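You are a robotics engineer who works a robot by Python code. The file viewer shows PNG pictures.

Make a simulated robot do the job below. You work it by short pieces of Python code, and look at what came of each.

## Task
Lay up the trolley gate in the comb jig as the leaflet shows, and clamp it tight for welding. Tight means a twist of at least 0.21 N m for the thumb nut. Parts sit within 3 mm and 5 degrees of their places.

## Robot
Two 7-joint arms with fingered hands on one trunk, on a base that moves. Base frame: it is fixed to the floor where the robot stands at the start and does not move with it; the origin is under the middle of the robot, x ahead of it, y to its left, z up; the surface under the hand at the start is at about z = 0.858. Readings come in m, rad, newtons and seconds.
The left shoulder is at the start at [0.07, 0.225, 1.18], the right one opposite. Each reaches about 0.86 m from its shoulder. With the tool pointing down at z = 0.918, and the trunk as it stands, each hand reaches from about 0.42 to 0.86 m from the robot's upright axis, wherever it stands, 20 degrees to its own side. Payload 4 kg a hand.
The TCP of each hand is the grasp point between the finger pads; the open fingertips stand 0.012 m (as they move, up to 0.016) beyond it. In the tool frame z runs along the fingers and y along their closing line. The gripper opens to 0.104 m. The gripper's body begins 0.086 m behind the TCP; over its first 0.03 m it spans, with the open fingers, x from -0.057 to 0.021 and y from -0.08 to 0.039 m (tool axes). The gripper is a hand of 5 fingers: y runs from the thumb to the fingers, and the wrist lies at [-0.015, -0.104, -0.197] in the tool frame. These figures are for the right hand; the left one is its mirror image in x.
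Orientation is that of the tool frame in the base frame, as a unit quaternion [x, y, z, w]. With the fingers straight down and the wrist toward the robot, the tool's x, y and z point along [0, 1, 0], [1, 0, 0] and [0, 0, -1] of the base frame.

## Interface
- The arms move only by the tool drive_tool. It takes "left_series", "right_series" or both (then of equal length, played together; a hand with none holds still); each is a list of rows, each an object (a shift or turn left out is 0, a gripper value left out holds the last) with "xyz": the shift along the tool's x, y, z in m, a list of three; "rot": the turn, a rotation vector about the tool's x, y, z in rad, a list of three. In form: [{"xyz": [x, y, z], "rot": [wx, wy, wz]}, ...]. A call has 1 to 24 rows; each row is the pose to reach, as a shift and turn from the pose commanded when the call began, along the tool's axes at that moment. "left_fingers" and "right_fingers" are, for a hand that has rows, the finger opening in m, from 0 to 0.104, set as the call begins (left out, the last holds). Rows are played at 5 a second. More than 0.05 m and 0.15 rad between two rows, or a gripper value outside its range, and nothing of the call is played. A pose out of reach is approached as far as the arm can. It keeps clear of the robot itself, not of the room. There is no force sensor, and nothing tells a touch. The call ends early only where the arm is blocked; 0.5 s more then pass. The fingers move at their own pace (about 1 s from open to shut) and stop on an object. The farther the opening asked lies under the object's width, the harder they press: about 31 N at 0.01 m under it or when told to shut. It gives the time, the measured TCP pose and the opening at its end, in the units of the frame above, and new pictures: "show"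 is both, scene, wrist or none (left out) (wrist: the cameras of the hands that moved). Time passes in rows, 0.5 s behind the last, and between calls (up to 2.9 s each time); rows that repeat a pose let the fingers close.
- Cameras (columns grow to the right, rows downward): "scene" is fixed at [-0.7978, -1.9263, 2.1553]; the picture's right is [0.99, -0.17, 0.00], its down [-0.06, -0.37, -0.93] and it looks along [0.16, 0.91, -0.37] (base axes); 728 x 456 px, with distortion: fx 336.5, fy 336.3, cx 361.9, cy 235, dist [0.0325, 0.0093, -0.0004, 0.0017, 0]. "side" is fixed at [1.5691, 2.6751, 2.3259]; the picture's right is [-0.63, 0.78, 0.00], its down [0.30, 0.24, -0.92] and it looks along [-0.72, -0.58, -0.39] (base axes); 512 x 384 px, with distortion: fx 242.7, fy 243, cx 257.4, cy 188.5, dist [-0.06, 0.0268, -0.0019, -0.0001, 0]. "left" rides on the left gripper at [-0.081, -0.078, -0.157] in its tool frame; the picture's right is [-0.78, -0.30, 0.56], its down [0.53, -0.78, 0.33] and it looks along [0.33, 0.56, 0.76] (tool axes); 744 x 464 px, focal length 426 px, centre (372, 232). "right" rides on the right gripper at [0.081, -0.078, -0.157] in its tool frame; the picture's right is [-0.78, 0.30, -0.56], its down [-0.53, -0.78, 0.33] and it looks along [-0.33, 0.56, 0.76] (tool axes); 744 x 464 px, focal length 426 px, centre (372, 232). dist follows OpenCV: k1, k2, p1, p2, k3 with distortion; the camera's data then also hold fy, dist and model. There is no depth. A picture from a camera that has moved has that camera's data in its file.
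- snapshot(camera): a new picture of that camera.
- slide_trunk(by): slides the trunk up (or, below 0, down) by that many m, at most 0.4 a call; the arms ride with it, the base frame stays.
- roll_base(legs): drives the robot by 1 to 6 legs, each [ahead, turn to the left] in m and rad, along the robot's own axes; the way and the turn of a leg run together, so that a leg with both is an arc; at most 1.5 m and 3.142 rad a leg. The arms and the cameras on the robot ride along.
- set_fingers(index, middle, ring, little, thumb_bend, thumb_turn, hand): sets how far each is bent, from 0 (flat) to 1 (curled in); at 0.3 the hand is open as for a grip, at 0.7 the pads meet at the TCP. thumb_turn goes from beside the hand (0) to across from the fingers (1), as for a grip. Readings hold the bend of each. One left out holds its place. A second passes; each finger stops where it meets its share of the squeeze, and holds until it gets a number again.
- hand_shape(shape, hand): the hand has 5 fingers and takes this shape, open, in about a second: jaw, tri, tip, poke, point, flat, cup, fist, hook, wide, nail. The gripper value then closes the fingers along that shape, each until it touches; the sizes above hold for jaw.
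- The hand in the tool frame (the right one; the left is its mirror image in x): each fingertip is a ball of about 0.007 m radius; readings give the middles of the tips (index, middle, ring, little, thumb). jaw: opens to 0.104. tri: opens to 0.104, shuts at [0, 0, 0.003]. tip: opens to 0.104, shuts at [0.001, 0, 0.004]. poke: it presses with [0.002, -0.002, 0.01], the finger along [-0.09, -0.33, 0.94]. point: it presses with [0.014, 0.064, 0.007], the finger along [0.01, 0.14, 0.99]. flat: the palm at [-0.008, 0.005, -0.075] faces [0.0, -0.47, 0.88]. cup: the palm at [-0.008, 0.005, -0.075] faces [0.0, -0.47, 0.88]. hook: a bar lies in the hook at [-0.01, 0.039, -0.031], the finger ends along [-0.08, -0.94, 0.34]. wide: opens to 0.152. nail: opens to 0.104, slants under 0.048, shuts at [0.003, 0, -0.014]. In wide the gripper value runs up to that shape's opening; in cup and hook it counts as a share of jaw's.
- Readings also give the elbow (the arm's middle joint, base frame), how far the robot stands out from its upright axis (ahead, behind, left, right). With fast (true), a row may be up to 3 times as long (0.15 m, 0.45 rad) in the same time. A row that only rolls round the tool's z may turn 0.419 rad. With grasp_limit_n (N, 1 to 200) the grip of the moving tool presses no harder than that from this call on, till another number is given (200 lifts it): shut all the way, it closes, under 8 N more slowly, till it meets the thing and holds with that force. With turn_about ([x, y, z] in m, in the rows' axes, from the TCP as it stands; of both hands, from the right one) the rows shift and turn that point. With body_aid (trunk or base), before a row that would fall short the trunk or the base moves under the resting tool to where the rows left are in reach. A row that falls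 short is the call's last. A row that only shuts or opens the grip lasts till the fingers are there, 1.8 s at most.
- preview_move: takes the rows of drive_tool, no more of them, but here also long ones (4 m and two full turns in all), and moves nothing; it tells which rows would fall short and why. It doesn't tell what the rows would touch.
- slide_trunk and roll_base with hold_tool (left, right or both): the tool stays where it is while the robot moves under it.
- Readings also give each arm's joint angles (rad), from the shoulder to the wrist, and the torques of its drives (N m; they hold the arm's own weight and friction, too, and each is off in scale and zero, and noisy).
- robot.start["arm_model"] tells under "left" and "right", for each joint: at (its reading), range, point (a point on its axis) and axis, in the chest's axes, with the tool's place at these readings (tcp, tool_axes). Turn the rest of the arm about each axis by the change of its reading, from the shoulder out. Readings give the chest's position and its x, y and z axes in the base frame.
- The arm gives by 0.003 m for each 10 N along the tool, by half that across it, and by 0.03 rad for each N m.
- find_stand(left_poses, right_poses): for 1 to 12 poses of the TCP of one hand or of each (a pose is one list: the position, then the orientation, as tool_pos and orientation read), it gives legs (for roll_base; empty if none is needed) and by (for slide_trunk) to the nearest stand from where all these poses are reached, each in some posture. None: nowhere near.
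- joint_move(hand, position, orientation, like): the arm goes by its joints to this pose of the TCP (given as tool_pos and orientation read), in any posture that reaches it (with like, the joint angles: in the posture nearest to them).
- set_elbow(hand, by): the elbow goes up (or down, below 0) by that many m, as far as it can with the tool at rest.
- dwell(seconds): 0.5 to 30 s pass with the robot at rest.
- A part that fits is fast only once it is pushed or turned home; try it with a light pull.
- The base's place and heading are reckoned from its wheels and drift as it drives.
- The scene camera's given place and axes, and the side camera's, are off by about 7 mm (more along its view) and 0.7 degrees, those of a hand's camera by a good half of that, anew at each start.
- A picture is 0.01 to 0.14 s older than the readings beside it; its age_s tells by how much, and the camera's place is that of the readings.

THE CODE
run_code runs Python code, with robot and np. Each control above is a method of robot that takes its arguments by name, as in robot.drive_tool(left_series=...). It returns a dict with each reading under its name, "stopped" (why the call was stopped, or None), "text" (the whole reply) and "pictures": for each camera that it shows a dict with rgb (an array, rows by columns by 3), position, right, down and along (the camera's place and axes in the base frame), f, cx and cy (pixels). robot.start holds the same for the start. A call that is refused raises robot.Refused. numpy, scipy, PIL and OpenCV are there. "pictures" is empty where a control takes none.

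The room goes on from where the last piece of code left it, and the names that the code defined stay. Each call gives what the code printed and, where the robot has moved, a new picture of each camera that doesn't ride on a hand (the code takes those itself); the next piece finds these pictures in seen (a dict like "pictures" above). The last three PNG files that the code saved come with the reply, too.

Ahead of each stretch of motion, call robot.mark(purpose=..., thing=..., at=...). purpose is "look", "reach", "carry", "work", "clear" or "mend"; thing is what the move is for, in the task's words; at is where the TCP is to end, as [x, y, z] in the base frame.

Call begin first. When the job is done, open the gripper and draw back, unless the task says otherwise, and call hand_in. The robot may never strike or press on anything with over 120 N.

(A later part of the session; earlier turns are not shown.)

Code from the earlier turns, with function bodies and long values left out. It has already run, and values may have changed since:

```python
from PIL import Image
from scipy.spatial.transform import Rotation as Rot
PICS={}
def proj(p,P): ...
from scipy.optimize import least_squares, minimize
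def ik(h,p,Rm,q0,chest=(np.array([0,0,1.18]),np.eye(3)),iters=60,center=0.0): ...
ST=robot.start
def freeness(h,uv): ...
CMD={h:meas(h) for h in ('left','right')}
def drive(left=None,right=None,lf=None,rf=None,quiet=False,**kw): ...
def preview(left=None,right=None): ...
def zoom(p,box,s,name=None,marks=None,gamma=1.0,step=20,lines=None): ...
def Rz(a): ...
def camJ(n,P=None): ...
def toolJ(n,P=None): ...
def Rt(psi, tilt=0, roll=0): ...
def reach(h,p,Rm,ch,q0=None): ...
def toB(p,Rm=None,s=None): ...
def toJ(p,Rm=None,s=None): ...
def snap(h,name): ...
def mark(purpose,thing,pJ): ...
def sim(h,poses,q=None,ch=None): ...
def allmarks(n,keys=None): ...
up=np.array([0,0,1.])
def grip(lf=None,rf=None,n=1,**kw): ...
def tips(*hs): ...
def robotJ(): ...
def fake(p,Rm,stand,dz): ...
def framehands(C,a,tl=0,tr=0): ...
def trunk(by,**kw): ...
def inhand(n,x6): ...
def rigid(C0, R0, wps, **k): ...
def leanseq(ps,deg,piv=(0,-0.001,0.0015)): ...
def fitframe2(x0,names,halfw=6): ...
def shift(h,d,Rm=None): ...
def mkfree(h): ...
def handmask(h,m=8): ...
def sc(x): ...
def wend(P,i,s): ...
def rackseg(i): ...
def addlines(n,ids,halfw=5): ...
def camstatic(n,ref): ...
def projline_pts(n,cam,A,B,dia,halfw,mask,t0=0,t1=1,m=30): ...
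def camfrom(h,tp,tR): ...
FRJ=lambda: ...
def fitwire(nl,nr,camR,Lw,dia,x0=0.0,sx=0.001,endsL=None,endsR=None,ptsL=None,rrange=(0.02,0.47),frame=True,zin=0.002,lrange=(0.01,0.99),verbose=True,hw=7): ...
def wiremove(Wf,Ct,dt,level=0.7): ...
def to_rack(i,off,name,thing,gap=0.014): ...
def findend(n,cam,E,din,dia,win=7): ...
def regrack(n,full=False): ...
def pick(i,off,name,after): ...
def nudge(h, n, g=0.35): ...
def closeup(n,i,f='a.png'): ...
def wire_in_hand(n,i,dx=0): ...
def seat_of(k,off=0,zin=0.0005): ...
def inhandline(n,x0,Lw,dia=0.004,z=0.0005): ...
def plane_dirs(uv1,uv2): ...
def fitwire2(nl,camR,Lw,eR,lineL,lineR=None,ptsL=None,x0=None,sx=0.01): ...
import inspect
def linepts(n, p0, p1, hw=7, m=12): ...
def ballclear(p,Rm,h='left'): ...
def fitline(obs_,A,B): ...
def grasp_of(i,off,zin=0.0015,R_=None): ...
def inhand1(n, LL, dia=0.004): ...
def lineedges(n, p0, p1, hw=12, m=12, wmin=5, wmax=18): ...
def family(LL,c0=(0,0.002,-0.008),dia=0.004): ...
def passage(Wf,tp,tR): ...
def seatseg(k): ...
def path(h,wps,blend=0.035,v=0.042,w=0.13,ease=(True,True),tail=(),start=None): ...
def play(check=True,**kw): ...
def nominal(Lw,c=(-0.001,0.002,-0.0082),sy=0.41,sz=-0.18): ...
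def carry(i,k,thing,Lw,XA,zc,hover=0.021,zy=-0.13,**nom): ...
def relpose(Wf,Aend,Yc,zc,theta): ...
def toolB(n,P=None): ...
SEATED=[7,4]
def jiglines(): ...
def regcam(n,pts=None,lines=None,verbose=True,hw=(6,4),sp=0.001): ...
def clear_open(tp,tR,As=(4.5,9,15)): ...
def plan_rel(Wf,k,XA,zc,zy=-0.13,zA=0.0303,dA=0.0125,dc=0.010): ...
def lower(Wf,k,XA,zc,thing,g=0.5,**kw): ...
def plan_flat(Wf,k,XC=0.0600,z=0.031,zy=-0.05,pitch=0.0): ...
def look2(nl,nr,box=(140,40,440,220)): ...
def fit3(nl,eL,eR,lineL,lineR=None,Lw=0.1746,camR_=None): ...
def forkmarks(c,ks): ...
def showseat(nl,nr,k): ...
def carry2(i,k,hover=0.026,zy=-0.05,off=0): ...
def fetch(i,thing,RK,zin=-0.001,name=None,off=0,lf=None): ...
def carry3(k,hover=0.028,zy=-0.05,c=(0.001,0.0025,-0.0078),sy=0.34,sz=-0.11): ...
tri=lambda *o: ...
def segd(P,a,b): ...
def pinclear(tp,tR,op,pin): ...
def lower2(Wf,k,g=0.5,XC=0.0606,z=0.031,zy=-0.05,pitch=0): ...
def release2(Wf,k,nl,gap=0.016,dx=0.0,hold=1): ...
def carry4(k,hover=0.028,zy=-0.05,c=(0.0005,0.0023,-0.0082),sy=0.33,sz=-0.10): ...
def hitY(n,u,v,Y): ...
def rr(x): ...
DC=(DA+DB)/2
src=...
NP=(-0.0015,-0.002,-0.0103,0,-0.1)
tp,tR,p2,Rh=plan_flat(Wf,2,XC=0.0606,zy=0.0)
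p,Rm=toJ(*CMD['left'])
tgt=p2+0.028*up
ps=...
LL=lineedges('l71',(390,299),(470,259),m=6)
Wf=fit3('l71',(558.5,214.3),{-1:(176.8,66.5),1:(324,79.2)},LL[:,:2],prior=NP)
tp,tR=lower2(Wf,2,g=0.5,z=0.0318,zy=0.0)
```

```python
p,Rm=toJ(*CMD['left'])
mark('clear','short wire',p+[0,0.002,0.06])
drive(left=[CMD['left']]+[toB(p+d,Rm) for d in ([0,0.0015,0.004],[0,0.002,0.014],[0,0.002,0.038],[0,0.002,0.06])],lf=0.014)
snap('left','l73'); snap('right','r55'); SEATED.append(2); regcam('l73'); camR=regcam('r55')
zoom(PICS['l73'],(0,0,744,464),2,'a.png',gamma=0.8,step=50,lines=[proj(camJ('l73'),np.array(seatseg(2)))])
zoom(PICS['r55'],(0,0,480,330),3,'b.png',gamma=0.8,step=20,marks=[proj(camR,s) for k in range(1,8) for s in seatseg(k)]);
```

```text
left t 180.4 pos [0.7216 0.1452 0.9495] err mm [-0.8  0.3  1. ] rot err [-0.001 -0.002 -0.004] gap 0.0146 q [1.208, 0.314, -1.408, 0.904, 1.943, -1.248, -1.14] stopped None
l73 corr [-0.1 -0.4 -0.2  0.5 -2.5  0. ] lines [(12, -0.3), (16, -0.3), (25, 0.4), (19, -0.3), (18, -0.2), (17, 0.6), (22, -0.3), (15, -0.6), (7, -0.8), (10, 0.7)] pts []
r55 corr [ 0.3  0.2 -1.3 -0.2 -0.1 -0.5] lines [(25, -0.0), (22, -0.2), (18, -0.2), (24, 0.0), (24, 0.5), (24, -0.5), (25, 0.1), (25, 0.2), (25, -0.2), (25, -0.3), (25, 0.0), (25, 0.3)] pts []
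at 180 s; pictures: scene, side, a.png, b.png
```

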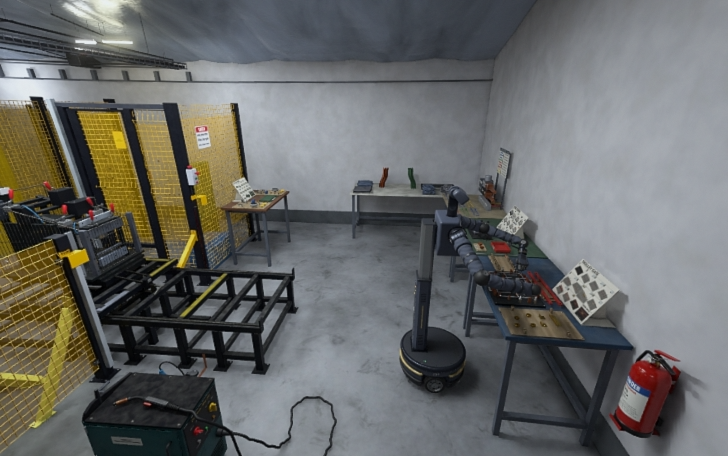

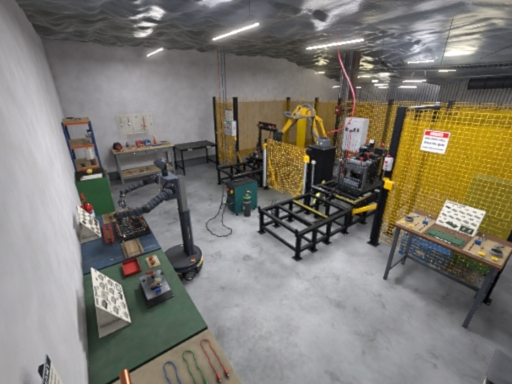

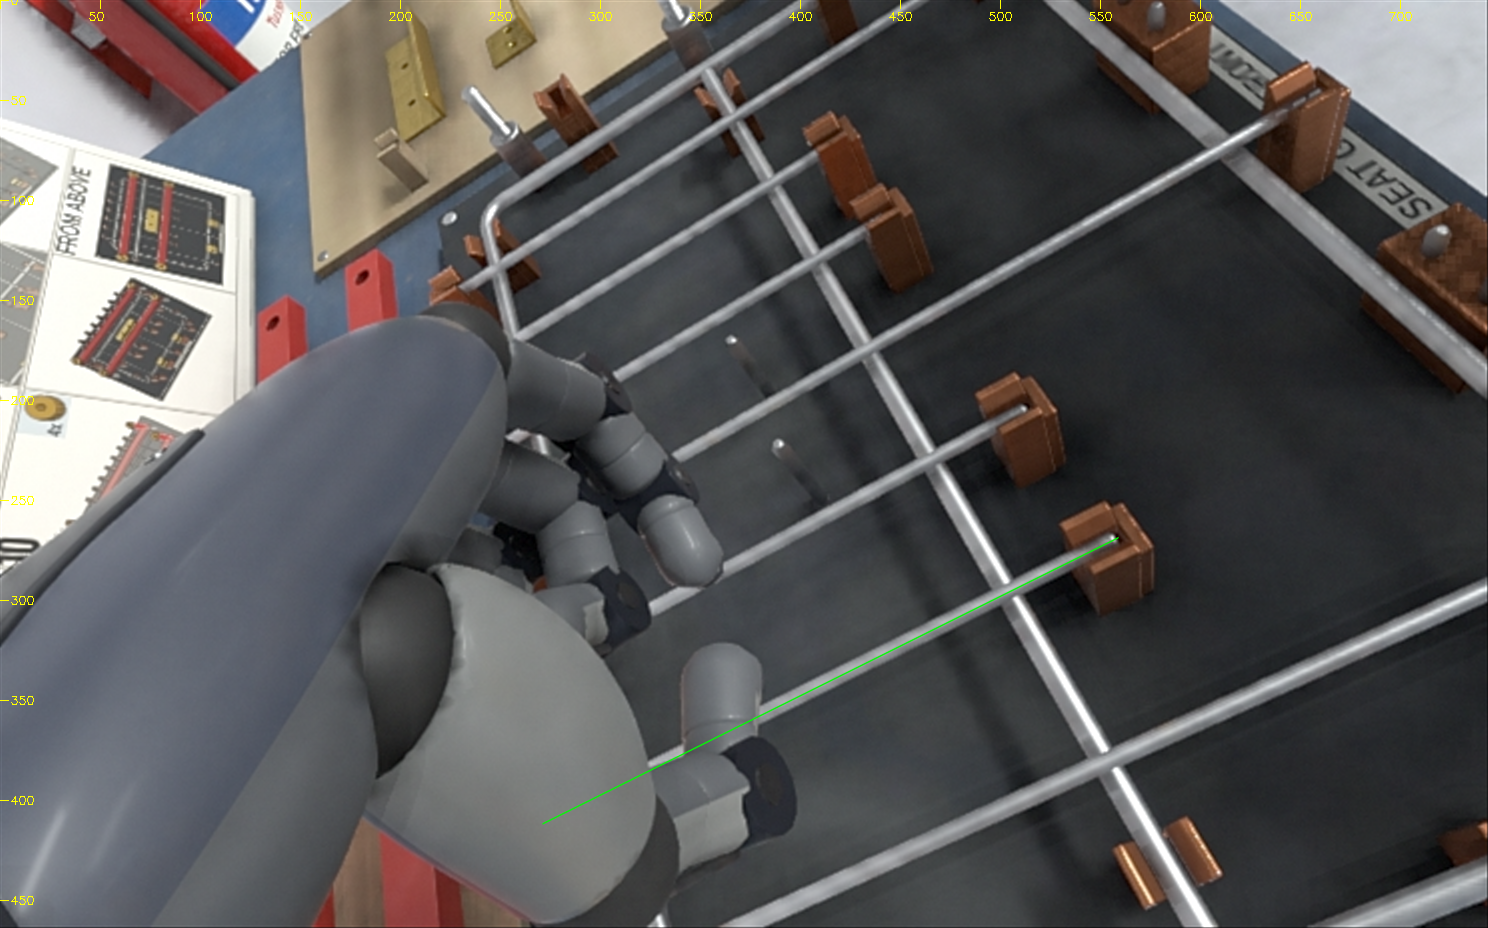

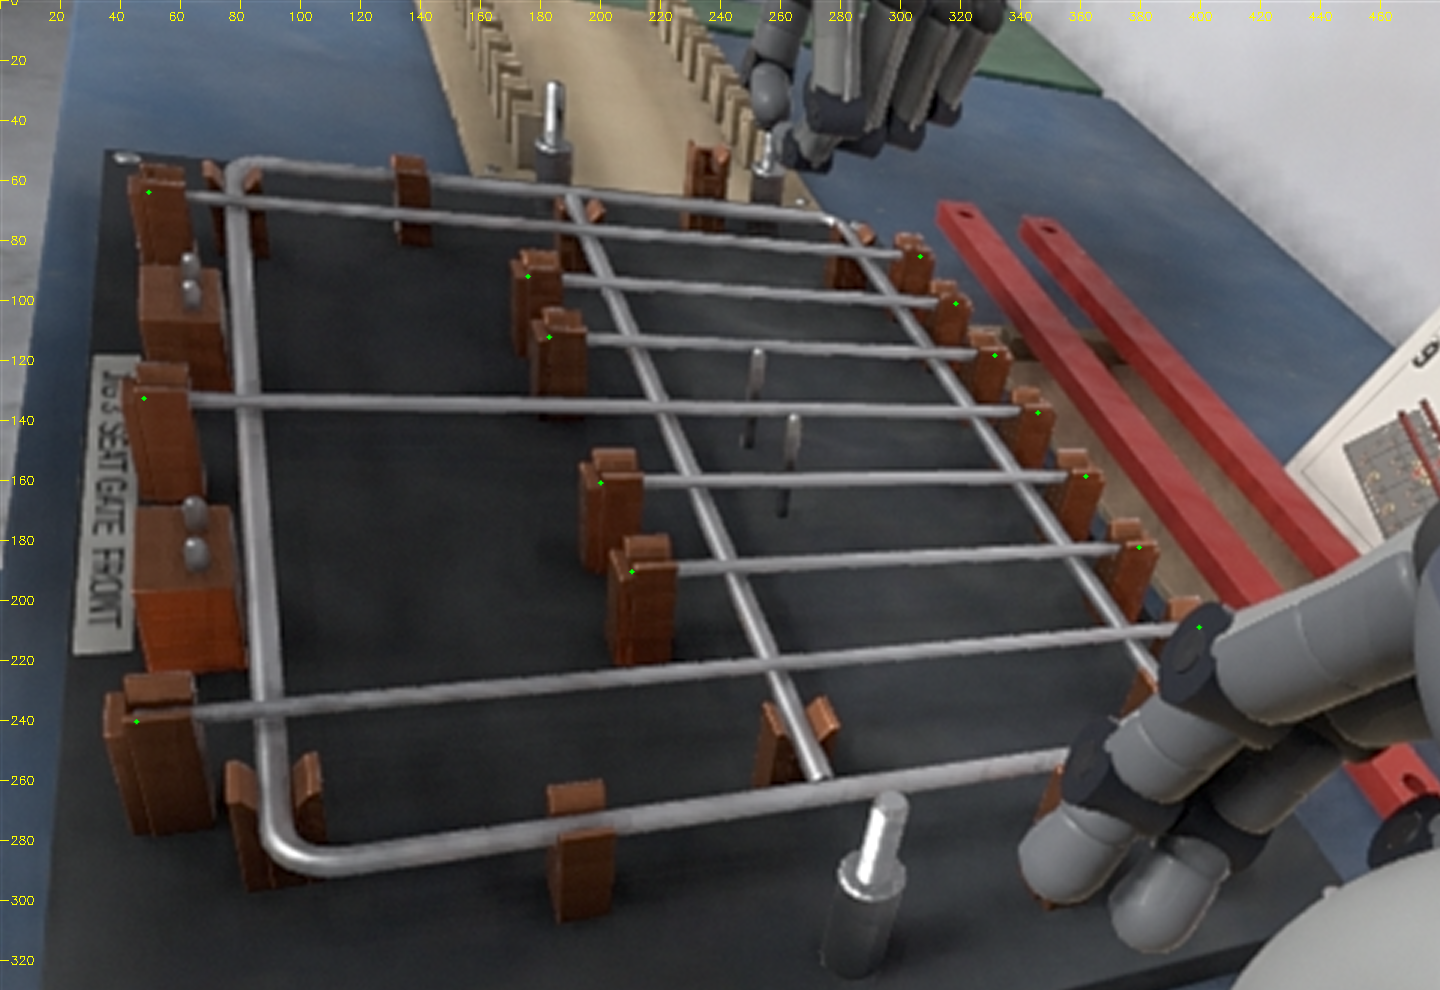

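```python
def crop(n,P,r=32,s=8,marks=None,lines=None,gamma=0.8):
    uv=proj(camJ(n),np.array(P)); return zoom(PICS[n],(uv[0]-r,uv[1]-r,uv[0]+r,uv[1]+r),s,None,marks=marks,lines=lines,gamma=gamma,step=10)
def sheet(ims,name,cols=3):
    h=max(i.shape[0] for i in ims); w=max(i.shape[1] for i in ims); rows=-(-len(ims)//cols)
    S=np.zeros((rows*h,cols*w,3),np.uint8)
    for k,i in enumerate(ims): S[(k//cols)*h:(k//cols)*h+i.shape[0],(k%cols)*w:(k%cols)*w+i.shape[1]]=i
    Image.fromarray(S).save(name)
cands=[]
for n,p in PICS.items():
    if 'hand' not in p: continue
    try:
        c=camJ(n); P=np.array([0.088,-0.365,0.0]); uv=proj(c,P); d=(P-c['position'])@c['along']
        if d>0 and freeness(p['hand'],uv)>20: cands.append((round(d,3),n,uv.round(0),c['position'].round(2)))
    except Exception as e: pass
cands.sort(key=lambda x:x[0])
for c in cands[:24]: print(c)
```

```text
(np.float64(0.213), 'l6', array([415., 137.]), array([ 0.06, -0.22,  0.16]))
(np.float64(0.218), 'l4', array([436., 146.]), array([ 0.06, -0.22,  0.17]))
(np.float64(0.221), 'l5', array([439., 151.]), array([ 0.06, -0.22,  0.18]))
(np.float64(0.221), 'l7', array([441., 151.]), array([ 0.07, -0.22,  0.18]))
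(np.float64(0.224), 'l8', array([443., 156.]), array([ 0.07, -0.22,  0.18]))
(np.float64(0.242), 'l3', array([459., 171.]), array([ 0.07, -0.22,  0.2 ]))
(np.float64(0.303), 'r19', array([455., 442.]), array([-0.11, -0.37,  0.28]))
(np.float64(0.303), 'r20', array([455., 442.]), array([-0.11, -0.37,  0.28]))
(np.float64(0.303), 'r21', array([455., 442.]), array([-0.11, -0.37,  0.28]))
(np.float64(0.303), 'r22', array([456., 442.]), array([-0.11, -0.37,  0.28]))
(np.float64(0.303), 'r23', array([456., 441.]), array([-0.11, -0.37,  0.28]))
(np.float64(0.303), 'r24', array([456., 441.]), array([-0.11, -0.37,  0.28]))
(np.float64(0.303), 'r25', array([455., 441.]), array([-0.11, -0.37,  0.28]))
(np.float64(0.303), 'r26', array([456., 442.]), array([-0.11, -0.37,  0.28]))
(np.float64(0.303), 'r27', array([456., 442.]), array([-0.11, -0.37,  0.28]))
(np.float64(0.303), 'r28', array([456., 442.]), array([-0.11, -0.37,  0.28]))
(np.float64(0.303), 'r29', array([456., 442.]), array([-0.11, -0.37,  0.28]))
(np.float64(0.303), 'r30', array([456., 442.]), array([-0.11, -0.37,  0.28]))
(np.float64(0.303), 'r31', array([456., 442.]), array([-0.11, -0.37,  0.28]))
(np.float64(0.304), 'r18', array([454., 441.]), array([-0.11, -0.37,  0.28]))
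(np.float64(0.33), 'l2', array([496., 261.]), array([ 0.04, -0.2 ,  0.3 ]))
(np.float64(0.349), 'l32', array([298.,  50.]), array([-0.1 , -0.1 ,  0.21]))
(np.float64(0.367), 'l29', array([274.,  93.]), array([-0.09, -0.09,  0.23]))
(np.float64(0.367), 'l30', array([274.,  93.]), array([-0.09, -0.09,  0.23]))
at 180 s; pictures: none, as the robot has not moved
```

```python
P=[0.090,-0.365,0.002]
print(cands[24:])
sheet([crop('l6',P,48,6),crop('l3',P,48,6),crop('l32',P,36,8),crop('l30',P,36,8),crop('r30',P,36,8),crop('l2',P,36,8)],'a.png')
P=[0.165,-0.39,0.002]
sheet([crop('l6',P,96,3.5),crop('l32',P,67,5),crop('l30',P,67,5),crop('l73',P,48,7)],'b.png',cols=2)
```

```text
[(np.float64(0.378), 'l33', array([323., 104.]), array([-0.1 , -0.07,  0.19])), (np.float64(0.378), 'l34', array([324., 104.]), array([-0.1 , -0.07,  0.19])), (np.float64(0.378), 'l49', array([367.,  42.]), array([-0.03, -0.04,  0.23])), (np.float64(0.399), 'r14', array([276., 104.]), array([-0.2 , -0.37,  0.31])), (np.float64(0.411), 'r4', array([260., 113.]), array([-0.23, -0.37,  0.31])), (np.float64(0.453), 'l39', array([268.,  29.]), array([-0.09,  0.07,  0.22])), (np.float64(0.502), 'r0', array([295., 404.]), array([-0.06, -0.19,  0.5 ]))]
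at 180 s; pictures: a.png, b.png
```

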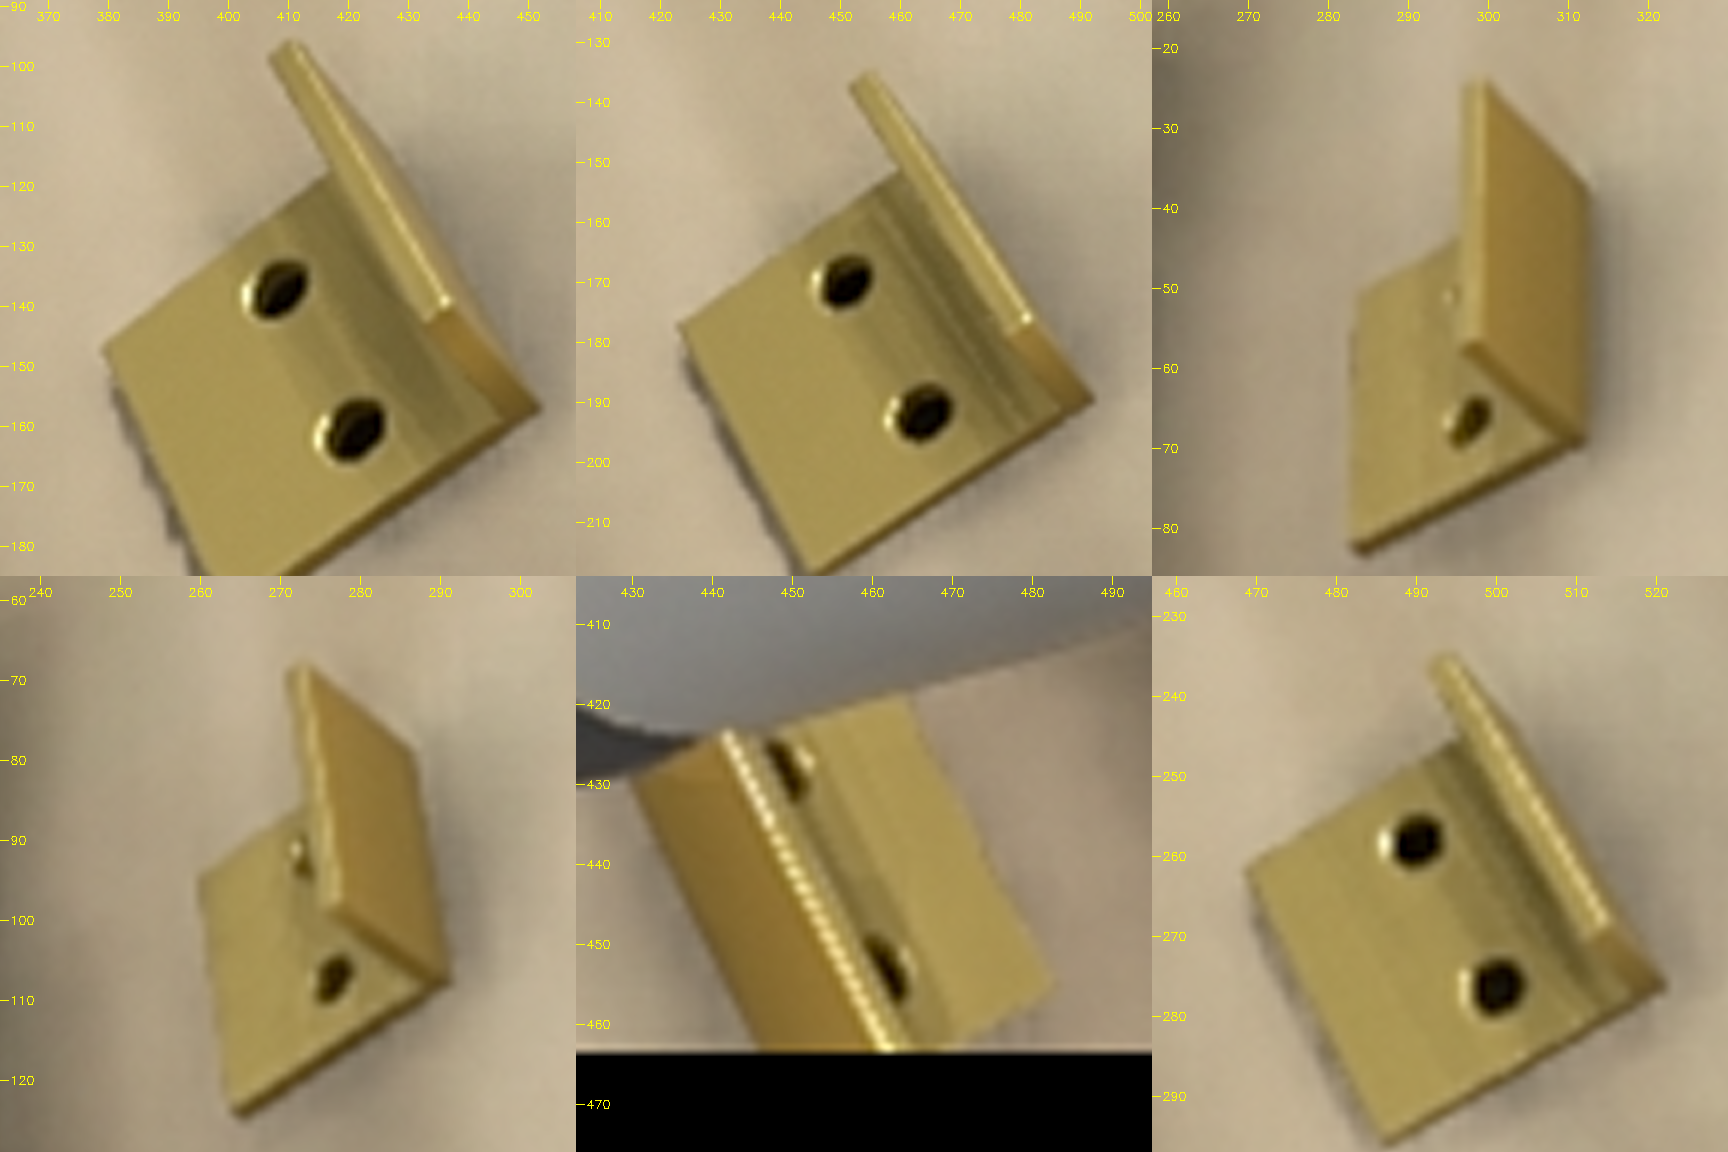

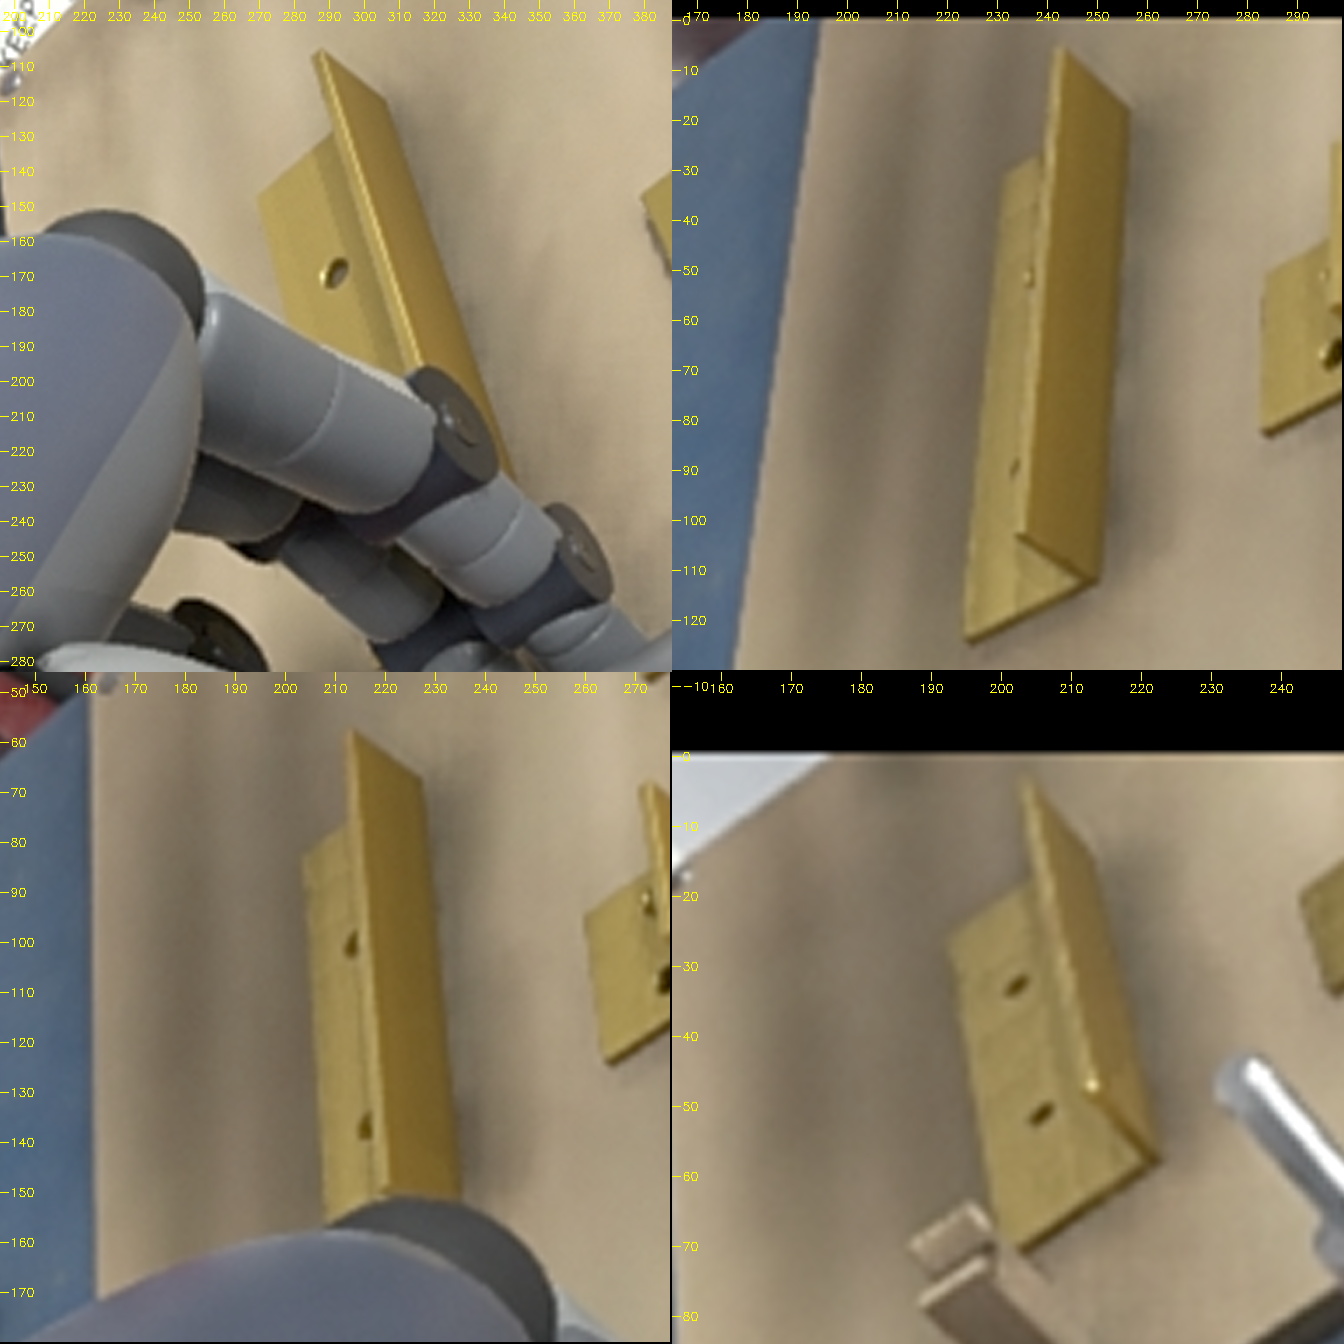

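```python
def Lpts(S):
    t,xf,xb,w,h,hp=S['t'],S['xf'],S['xb'],S['w'],S['h'],S['hp']; o={}
    for s,nm in ((1,'L'),(-1,'R')):
        o['ftf'+nm]=[xf,s*w,h]; o['ftb'+nm]=[xf+t,s*w,h]; o['bf'+nm]=[xf,s*w,0]; o['tb'+nm]=[xb,s*w,t]; o['bb'+nm]=[xb,s*w,0]; o['h'+nm]=[0,s*hp,t]; o['in'+nm]=[xf+t,s*w,t]; o['hb'+nm]=[0,s*hp,0]
    return {k:np.array(v) for k,v in o.items()}
def Ledges(S):
    q=Lpts(S); E=[]
    for nm in 'LR': E.append([q[k+nm] for k in ('bf','ftf','ftb','in','tb','bb','bf')])
    for k in ('bf','ftf','ftb','in','tb','bb'): E.append([q[k+'L'],q[k+'R']])
    a=np.linspace(0,2*np.pi,17)
    for nm in 'LR': E.append(q['h'+nm]+S['r']*np.c_[np.cos(a),np.sin(a),0*a])
    return [np.array(e) for e in E]
def fitL(O,c0,hp,w0):
    names=list(O)
    def un(x): return dict(t=x[4],xf=x[5],xb=x[6],w=x[7],h=x[8],hp=hp,r=0.003)
    def rr(x):
        q=Lpts(un(x)); R_=Rz(x[3]); e=[x[9:]/0.8,[(x[2]+0.009)/0.0005]]
        for i,n in enumerate(names):
            c=camJ(n)
            for k,uv in O[n].items(): e.append((proj(c,x[:3]+R_@q[k])+x[9+2*i:11+2*i]-uv)/0.4)
        return np.concatenate(e)
    x0=np.r_[c0,-0.009,0,0.0025,-0.012,0.017,w0,0.021,np.zeros(2*len(names))]
    s=least_squares(rr,x0,x_scale=np.r_[[.001]*3,.01,[.001]*5,np.ones(2*len(names))],loss='soft_l1')
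    print(round(s.cost,1),(s.x[:9]*1000).round(2),s.x[9:].round(1)); return s.x[:3],s.x[3],un(s.x)
OT={'l6':dict(ftfR=(411.5,95),ftbR=(406.5,98.3),ftfL=(437.5,139),ftbL=(432.3,142.5),bfL=(452.7,157),tbR=(378.7,146.3),hR=(407.7,137.2),hL=(420.3,160.7)),
'l3':dict(ftfR=(455.5,134.5),ftbR=(451.3,137.3),ftfL=(481.8,175.3),ftbL=(477.3,178.5),bfL=(492.8,189.7),tbR=(422.7,177),hR=(450.3,169.8),hL=(463,191.5)),
'l32':dict(ftfR=(299.5,23.3),ftfL=(298.8,56.3),bfL=(312.5,69.5),bfR=(312.8,37.5),tbL=(282.2,81.7),bbL=(283.7,83.7),tbR=(283.5,50)),
'l30':dict(ftfR=(273.5,67.5),ftfL=(277.7,98),bfL=(291.5,108),bfR=(287.3,78.8),tbL=(263.5,123.3),tbR=(259.6,94.5)),
'r30':dict(tbR=(482.7,455),ftfL=(441.3,423.5),bfL=(429.5,428.3))}
T1c,T1y,TAB=fitL(OT,(0.092,-0.365),0.009,0.017)
OP={'l6':dict(ftfR=(288.5,104.5),bfR=(306.5,120),tbR=(269.3,147.5),hR=(291.3,169)),
'l32':dict(ftfR=(243.3,5),bfR=(256.8,17.5),bfL=(250.3,112.5),ftfL=(235.3,102.5),tbL=(223,123.3),tbR=(231.3,31)),
'l30':dict(ftfR=(214,57.3),bfR=(227.3,67),tbR=(203.2,83)),
'l73':dict(ftfR=(204,2.3),bfR=(213.3,15),bfL=(222.8,57.8),ftfL=(213.8,47),tbL=(202,70.3),tbR=(192.2,25.3),hR=(202,32.7),hL=(205.6,51))}
PLc,PLy,PLT=fitL(OP,(0.1673,-0.39),0.0225,0.055)
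def Llines(n,c,R_,S): 
    cam=camJ(n); return [proj(cam,c+e@R_.T) for e in Ledges(S)]
P=[0.090,-0.365,0.002]
sheet([crop(n,P,r,s,lines=Llines(n,T1c,Rz(T1y),TAB)) for n,r,s in (('l6',48,5),('l32',34,7),('r30',34,7))]+[crop(n,[0.165,-0.39,0.002],r,s,lines=Llines(n,PLc,Rz(PLy),PLT)) for n,r,s in (('l6',80,3),('l32',68,3.5),('l73',48,5))],'a.png')
```

```text
30.7 [  92.64 -364.73   -8.9     0.23    2.76  -14.29   16.4    16.68   17.42] [ 0.2 -0.1  0.2  0.  -1.   0.8 -0.1 -0.2  1.   1.3]
17.0 [ 167.63 -389.58   -8.7     2.17    2.76  -20.21   12.24   55.     17.13] [ 0.2  0.2 -0.9  0.3 -0.3 -0.5  0.3 -0.5]
at 180 s; pictures: a.png
```

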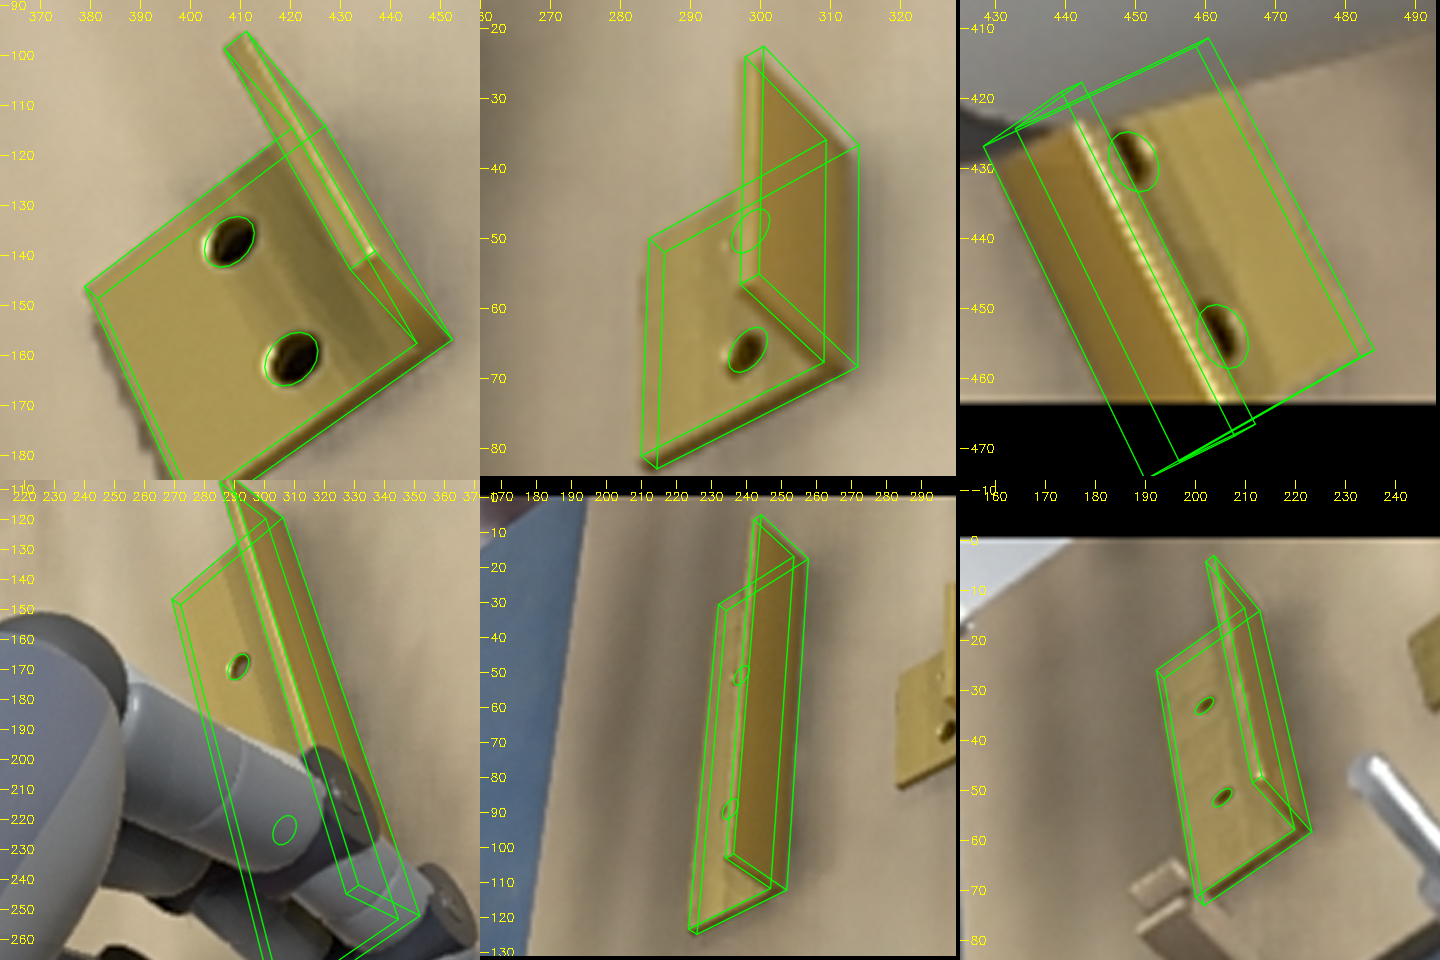

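```python
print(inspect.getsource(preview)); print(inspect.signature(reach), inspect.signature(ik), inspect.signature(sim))
for tl in (4,-3,-10):
    R_=Rt(0,tl)
    for nm,P in (('tabL',[-0.143,0.068,0.043]),('tabR',[-0.143,-0.068,0.043]),('plate',[0.021,0,0.047])):
        t=preview(right=[toB(np.array([0.08,-0.365,0.09]),R_),toB(np.array([0.08,-0.365,0.005]),R_),toB(np.array([0.05,-0.33,0.11]),R_),toB(np.array(P)+0.06*up,R_),toB(np.array(P),R_)])
        print(tl,nm,t.split('\n')[0][:330])
```

```text
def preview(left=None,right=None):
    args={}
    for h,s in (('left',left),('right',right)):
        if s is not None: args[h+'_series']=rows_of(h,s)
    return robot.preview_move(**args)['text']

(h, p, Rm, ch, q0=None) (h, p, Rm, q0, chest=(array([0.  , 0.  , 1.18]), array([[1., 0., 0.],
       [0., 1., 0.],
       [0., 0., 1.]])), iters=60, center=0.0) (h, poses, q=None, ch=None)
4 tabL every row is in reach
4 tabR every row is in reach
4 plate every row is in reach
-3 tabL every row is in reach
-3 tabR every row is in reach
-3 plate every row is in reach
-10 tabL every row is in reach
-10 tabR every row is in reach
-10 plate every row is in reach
at 180 s; pictures: scene, side
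```

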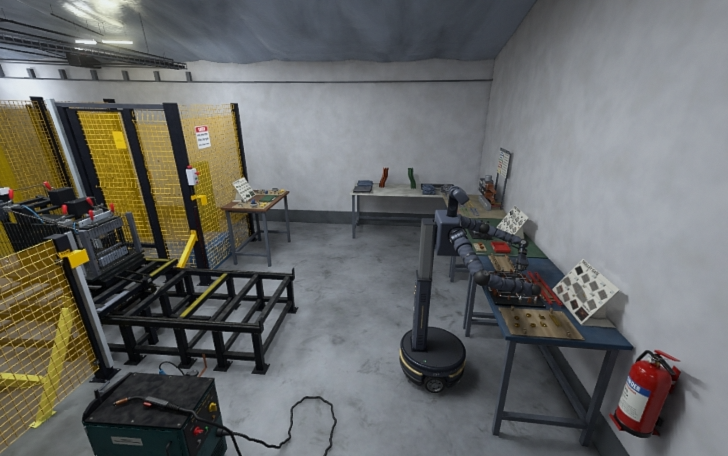

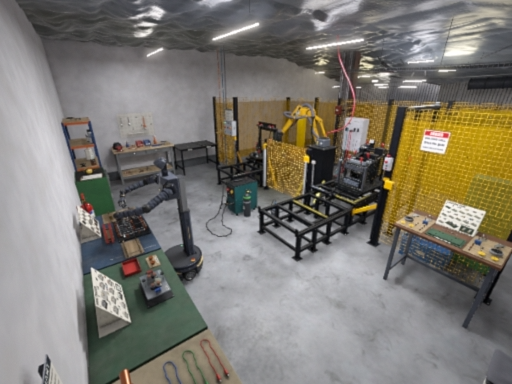

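```python
pL,RL=toJ(*CMD['left'])
need=np.array([[-0.13,0.068,0.03],[-0.13,0.068,0.06],[-0.13,-0.068,0.03],[-0.13,-0.068,0.06],[0.04,0.0,0.035],[0.04,0.055,0.035],[0.04,-0.055,0.06]])
best=[]
for psi in range(-120,-55,10):
  for tl in range(0,45,8):
    for ro in range(-32,33,8):
      R_=Rt(psi,tl,ro); ang=np.linalg.norm(Rot.from_matrix(R_@RL.T).as_rotvec())
      for x in (-0.06,-0.03,0,0.03,0.06):
       for y in (0.17,0.2,0.23):
        for z in (0.085,0.11):
         p_=np.array([x,y,z]); c=camfrom('left',p_,R_); uv=proj(c,need)
         if uv.min()<10 or uv[:,0].max()>734: continue
         f=freeness('left',uv).min()
         if f<25: continue
         v=c['position']-need[0]; v2=c['position']-need[2]
         best.append((-np.linalg.norm(v2)*100-ang*6-abs(np.degrees(np.arctan2(v[0],v[1]))-15)*0.15,f,psi,tl,ro,x,y,z,round(ang,2),c['position'].round(3),np.degrees(np.arcsin(v[2]/np.linalg.norm(v))).round()))
best.sort(key=lambda b:-b[0])
for b in best[:10]: print(b)
```

```text
(bx, by, th, z=1.18)
(np.float64(-42.00133324429558), np.float64(26.599994659423828), -60, 16, -16, 0, 0.17, 0.085, np.float64(0.6), array([-0.09 ,  0.254,  0.227]), np.float64(46.0))
(np.float64(-42.46871935021322), np.float64(27.396894454956055), -60, 8, -16, 0, 0.17, 0.11, np.float64(0.56), array([-0.08 ,  0.236,  0.267]), np.float64(53.0))
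(np.float64(-43.898514454344415), np.float64(25.0), -70, 16, -16, 0.03, 0.17, 0.085, np.float64(0.46), array([-0.044,  0.268,  0.227]), np.float64(42.0))
(np.float64(-44.517710175335), np.float64(27.362794876098633), -70, 24, -16, 0.03, 0.17, 0.085, np.float64(0.55), array([-0.05 ,  0.286,  0.209]), np.float64(38.0))
(np.float64(-45.0965658463107), np.float64(31.35969352722168), -60, 8, -24, -0.03, 0.2, 0.085, np.float64(0.58), array([-0.089,  0.278,  0.245]), np.float64(45.0))
(np.float64(-45.13312989971804), np.float64(30.0), -60, 0, -24, -0.03, 0.2, 0.11, np.float64(0.58), array([-0.077,  0.258,  0.282]), np.float64(52.0))
(np.float64(-45.13788626703348), np.float64(33.968994140625), -80, 32, 8, 0, 0.17, 0.11, np.float64(0.7), array([-0.124,  0.287,  0.189]), np.float64(36.0))
(np.float64(-45.189289046037885), np.float64(28.362794876098633), -70, 16, -16, 0.03, 0.17, 0.11, np.float64(0.46), array([-0.044,  0.268,  0.252]), np.float64(46.0))
(np.float64(-45.23163675039658), np.float64(25.968996047973633), -80, 40, 8, 0, 0.17, 0.085, np.float64(0.82), array([-0.125,  0.297,  0.144]), np.float64(27.0))
(np.float64(-45.246318922468205), np.float64(42.0), -90, 32, 8, 0.03, 0.17, 0.11, np.float64(0.65), array([-0.072,  0.307,  0.189]), np.float64(33.0))
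at 180 s; pictures: none, as the robot has not moved
```

```python
b2=[b for b in best if b[6]>=0.2 and b[10]<=44]
for b in b2[:6]: print(b)
RT=Rt(0,4)
def tabgrasp(c,S,depth,R_=RT):
    # ball centres (tool z 3.3 mm) this far under the flange's top
    return c+[S['xf']+S['t']/2,0,S['h']-depth]-R_@[0,-0.0003,0.0033]
gT1=tabgrasp(T1c,TAB,0.0065); print(gT1)
for b in b2[:4]:
    print(preview(left=[toB(np.array([0.03,0.16,0.1]),Rt(*b[2:5])),toB(np.array(b[5:8]),Rt(*b[2:5]))]).split('\n')[0][:200])
```

```text
(np.float64(-45.445635944594834), np.float64(30.0), -60, 8, -24, 0, 0.2, 0.085, np.float64(0.58), array([-0.059,  0.278,  0.245]), np.float64(44.0))
(np.float64(-45.80072975503725), np.float64(37.196895599365234), -60, 16, -24, 0, 0.2, 0.085, np.float64(0.62), array([-0.07 ,  0.297,  0.23 ]), np.float64(40.0))
(np.float64(-45.814243542388624), np.float64(26.19069480895996), -60, 16, -16, -0.03, 0.2, 0.085, np.float64(0.6), array([-0.12 ,  0.284,  0.227]), np.float64(42.0))
(np.float64(-45.988942555755266), np.float64(25.0), -70, 8, -24, 0, 0.2, 0.085, np.float64(0.44), array([-0.045,  0.287,  0.245]), np.float64(42.0))
(np.float64(-46.21107861378509), np.float64(44.196903228759766), -60, 24, -16, 0, 0.2, 0.085, np.float64(0.67), array([-0.099,  0.3  ,  0.209]), np.float64(37.0))
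(np.float64(-46.52964066259393), np.float64(25.0), -60, 24, -8, 0, 0.2, 0.11, np.float64(0.69), array([-0.118,  0.286,  0.228]), np.float64(42.0))
[ 0.0798 -0.3647  0.0053]
every row is in reach
every row is in reach
every row is in reach
every row is in reach
at 180 s; pictures: scene, side
```

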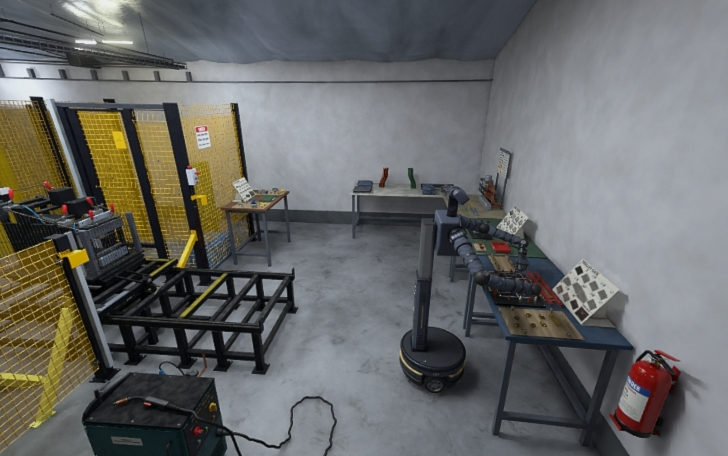

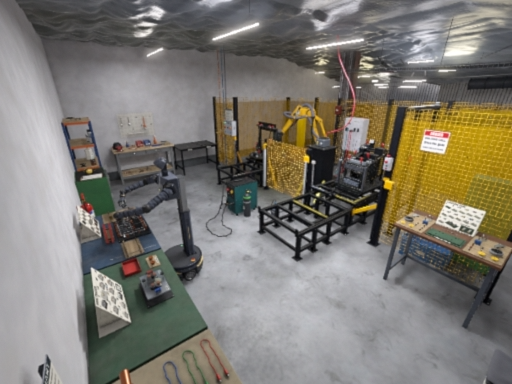

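```python
gT1=tabgrasp(T1c,TAB,0.0055)
hv=gT1+0.019*up
mark('reach','tab',gT1)
pr=path('right',[(gT1+0.06*up,RT),(hv+0.01*up,RT)],tail=[(hv+z*up,RT) for z in (0.003,0)],w=0.12)
pl=path('left',[(np.array([0.05,0.12,0.10]),RL),(np.array([0.0,0.2,0.09]),Rt(-60,20,-20))],v=0.025,w=0.09)
play(left=pl,right=pr); tips('right')
snap('left','l74'); snap('right','r56')
zoom(PICS['l74'],(0,0,744,464),2,'a.png',gamma=0.8,step=50,marks=list(allmarks('l74').values()))
zoom(PICS['r56'],(0,0,744,464),2,'b.png',gamma=0.8,step=50,lines=Llines('r56',T1c,Rz(T1y),TAB)+Llines('r56',PLc,Rz(PLy),PLT),marks=list(allmarks('r56').values()));
```

```text
left t 183.5 pos [0.6938 0.2654 0.9569] err mm [ 1.5 -1.3  0.4] rot err [ 0.002  0.001 -0.003] gap 0.0146 q [0.867, 0.883, -1.185, 1.41, 2.262, -0.883, -1.073] stopped None
right t 183.5 pos [ 0.6223 -0.298   0.8893] err mm [-1.3  1.5 -2.5] rot err [ 0.002 -0.003  0.001] gap 0.0171 q [0.635, 1.059, -0.995, 1.508, 0.721, -0.651, 0.681] stopped None
right 0.0171 [[8.7, 14.3, 4.2], [-9.4, 14.9, 3.7], [0.1, -14.8, 1.6]] [0.65, 0.64, 0.95, 0.96, 0.63, 1.0]
at 183 s; pictures: scene, side, a.png, b.png
```

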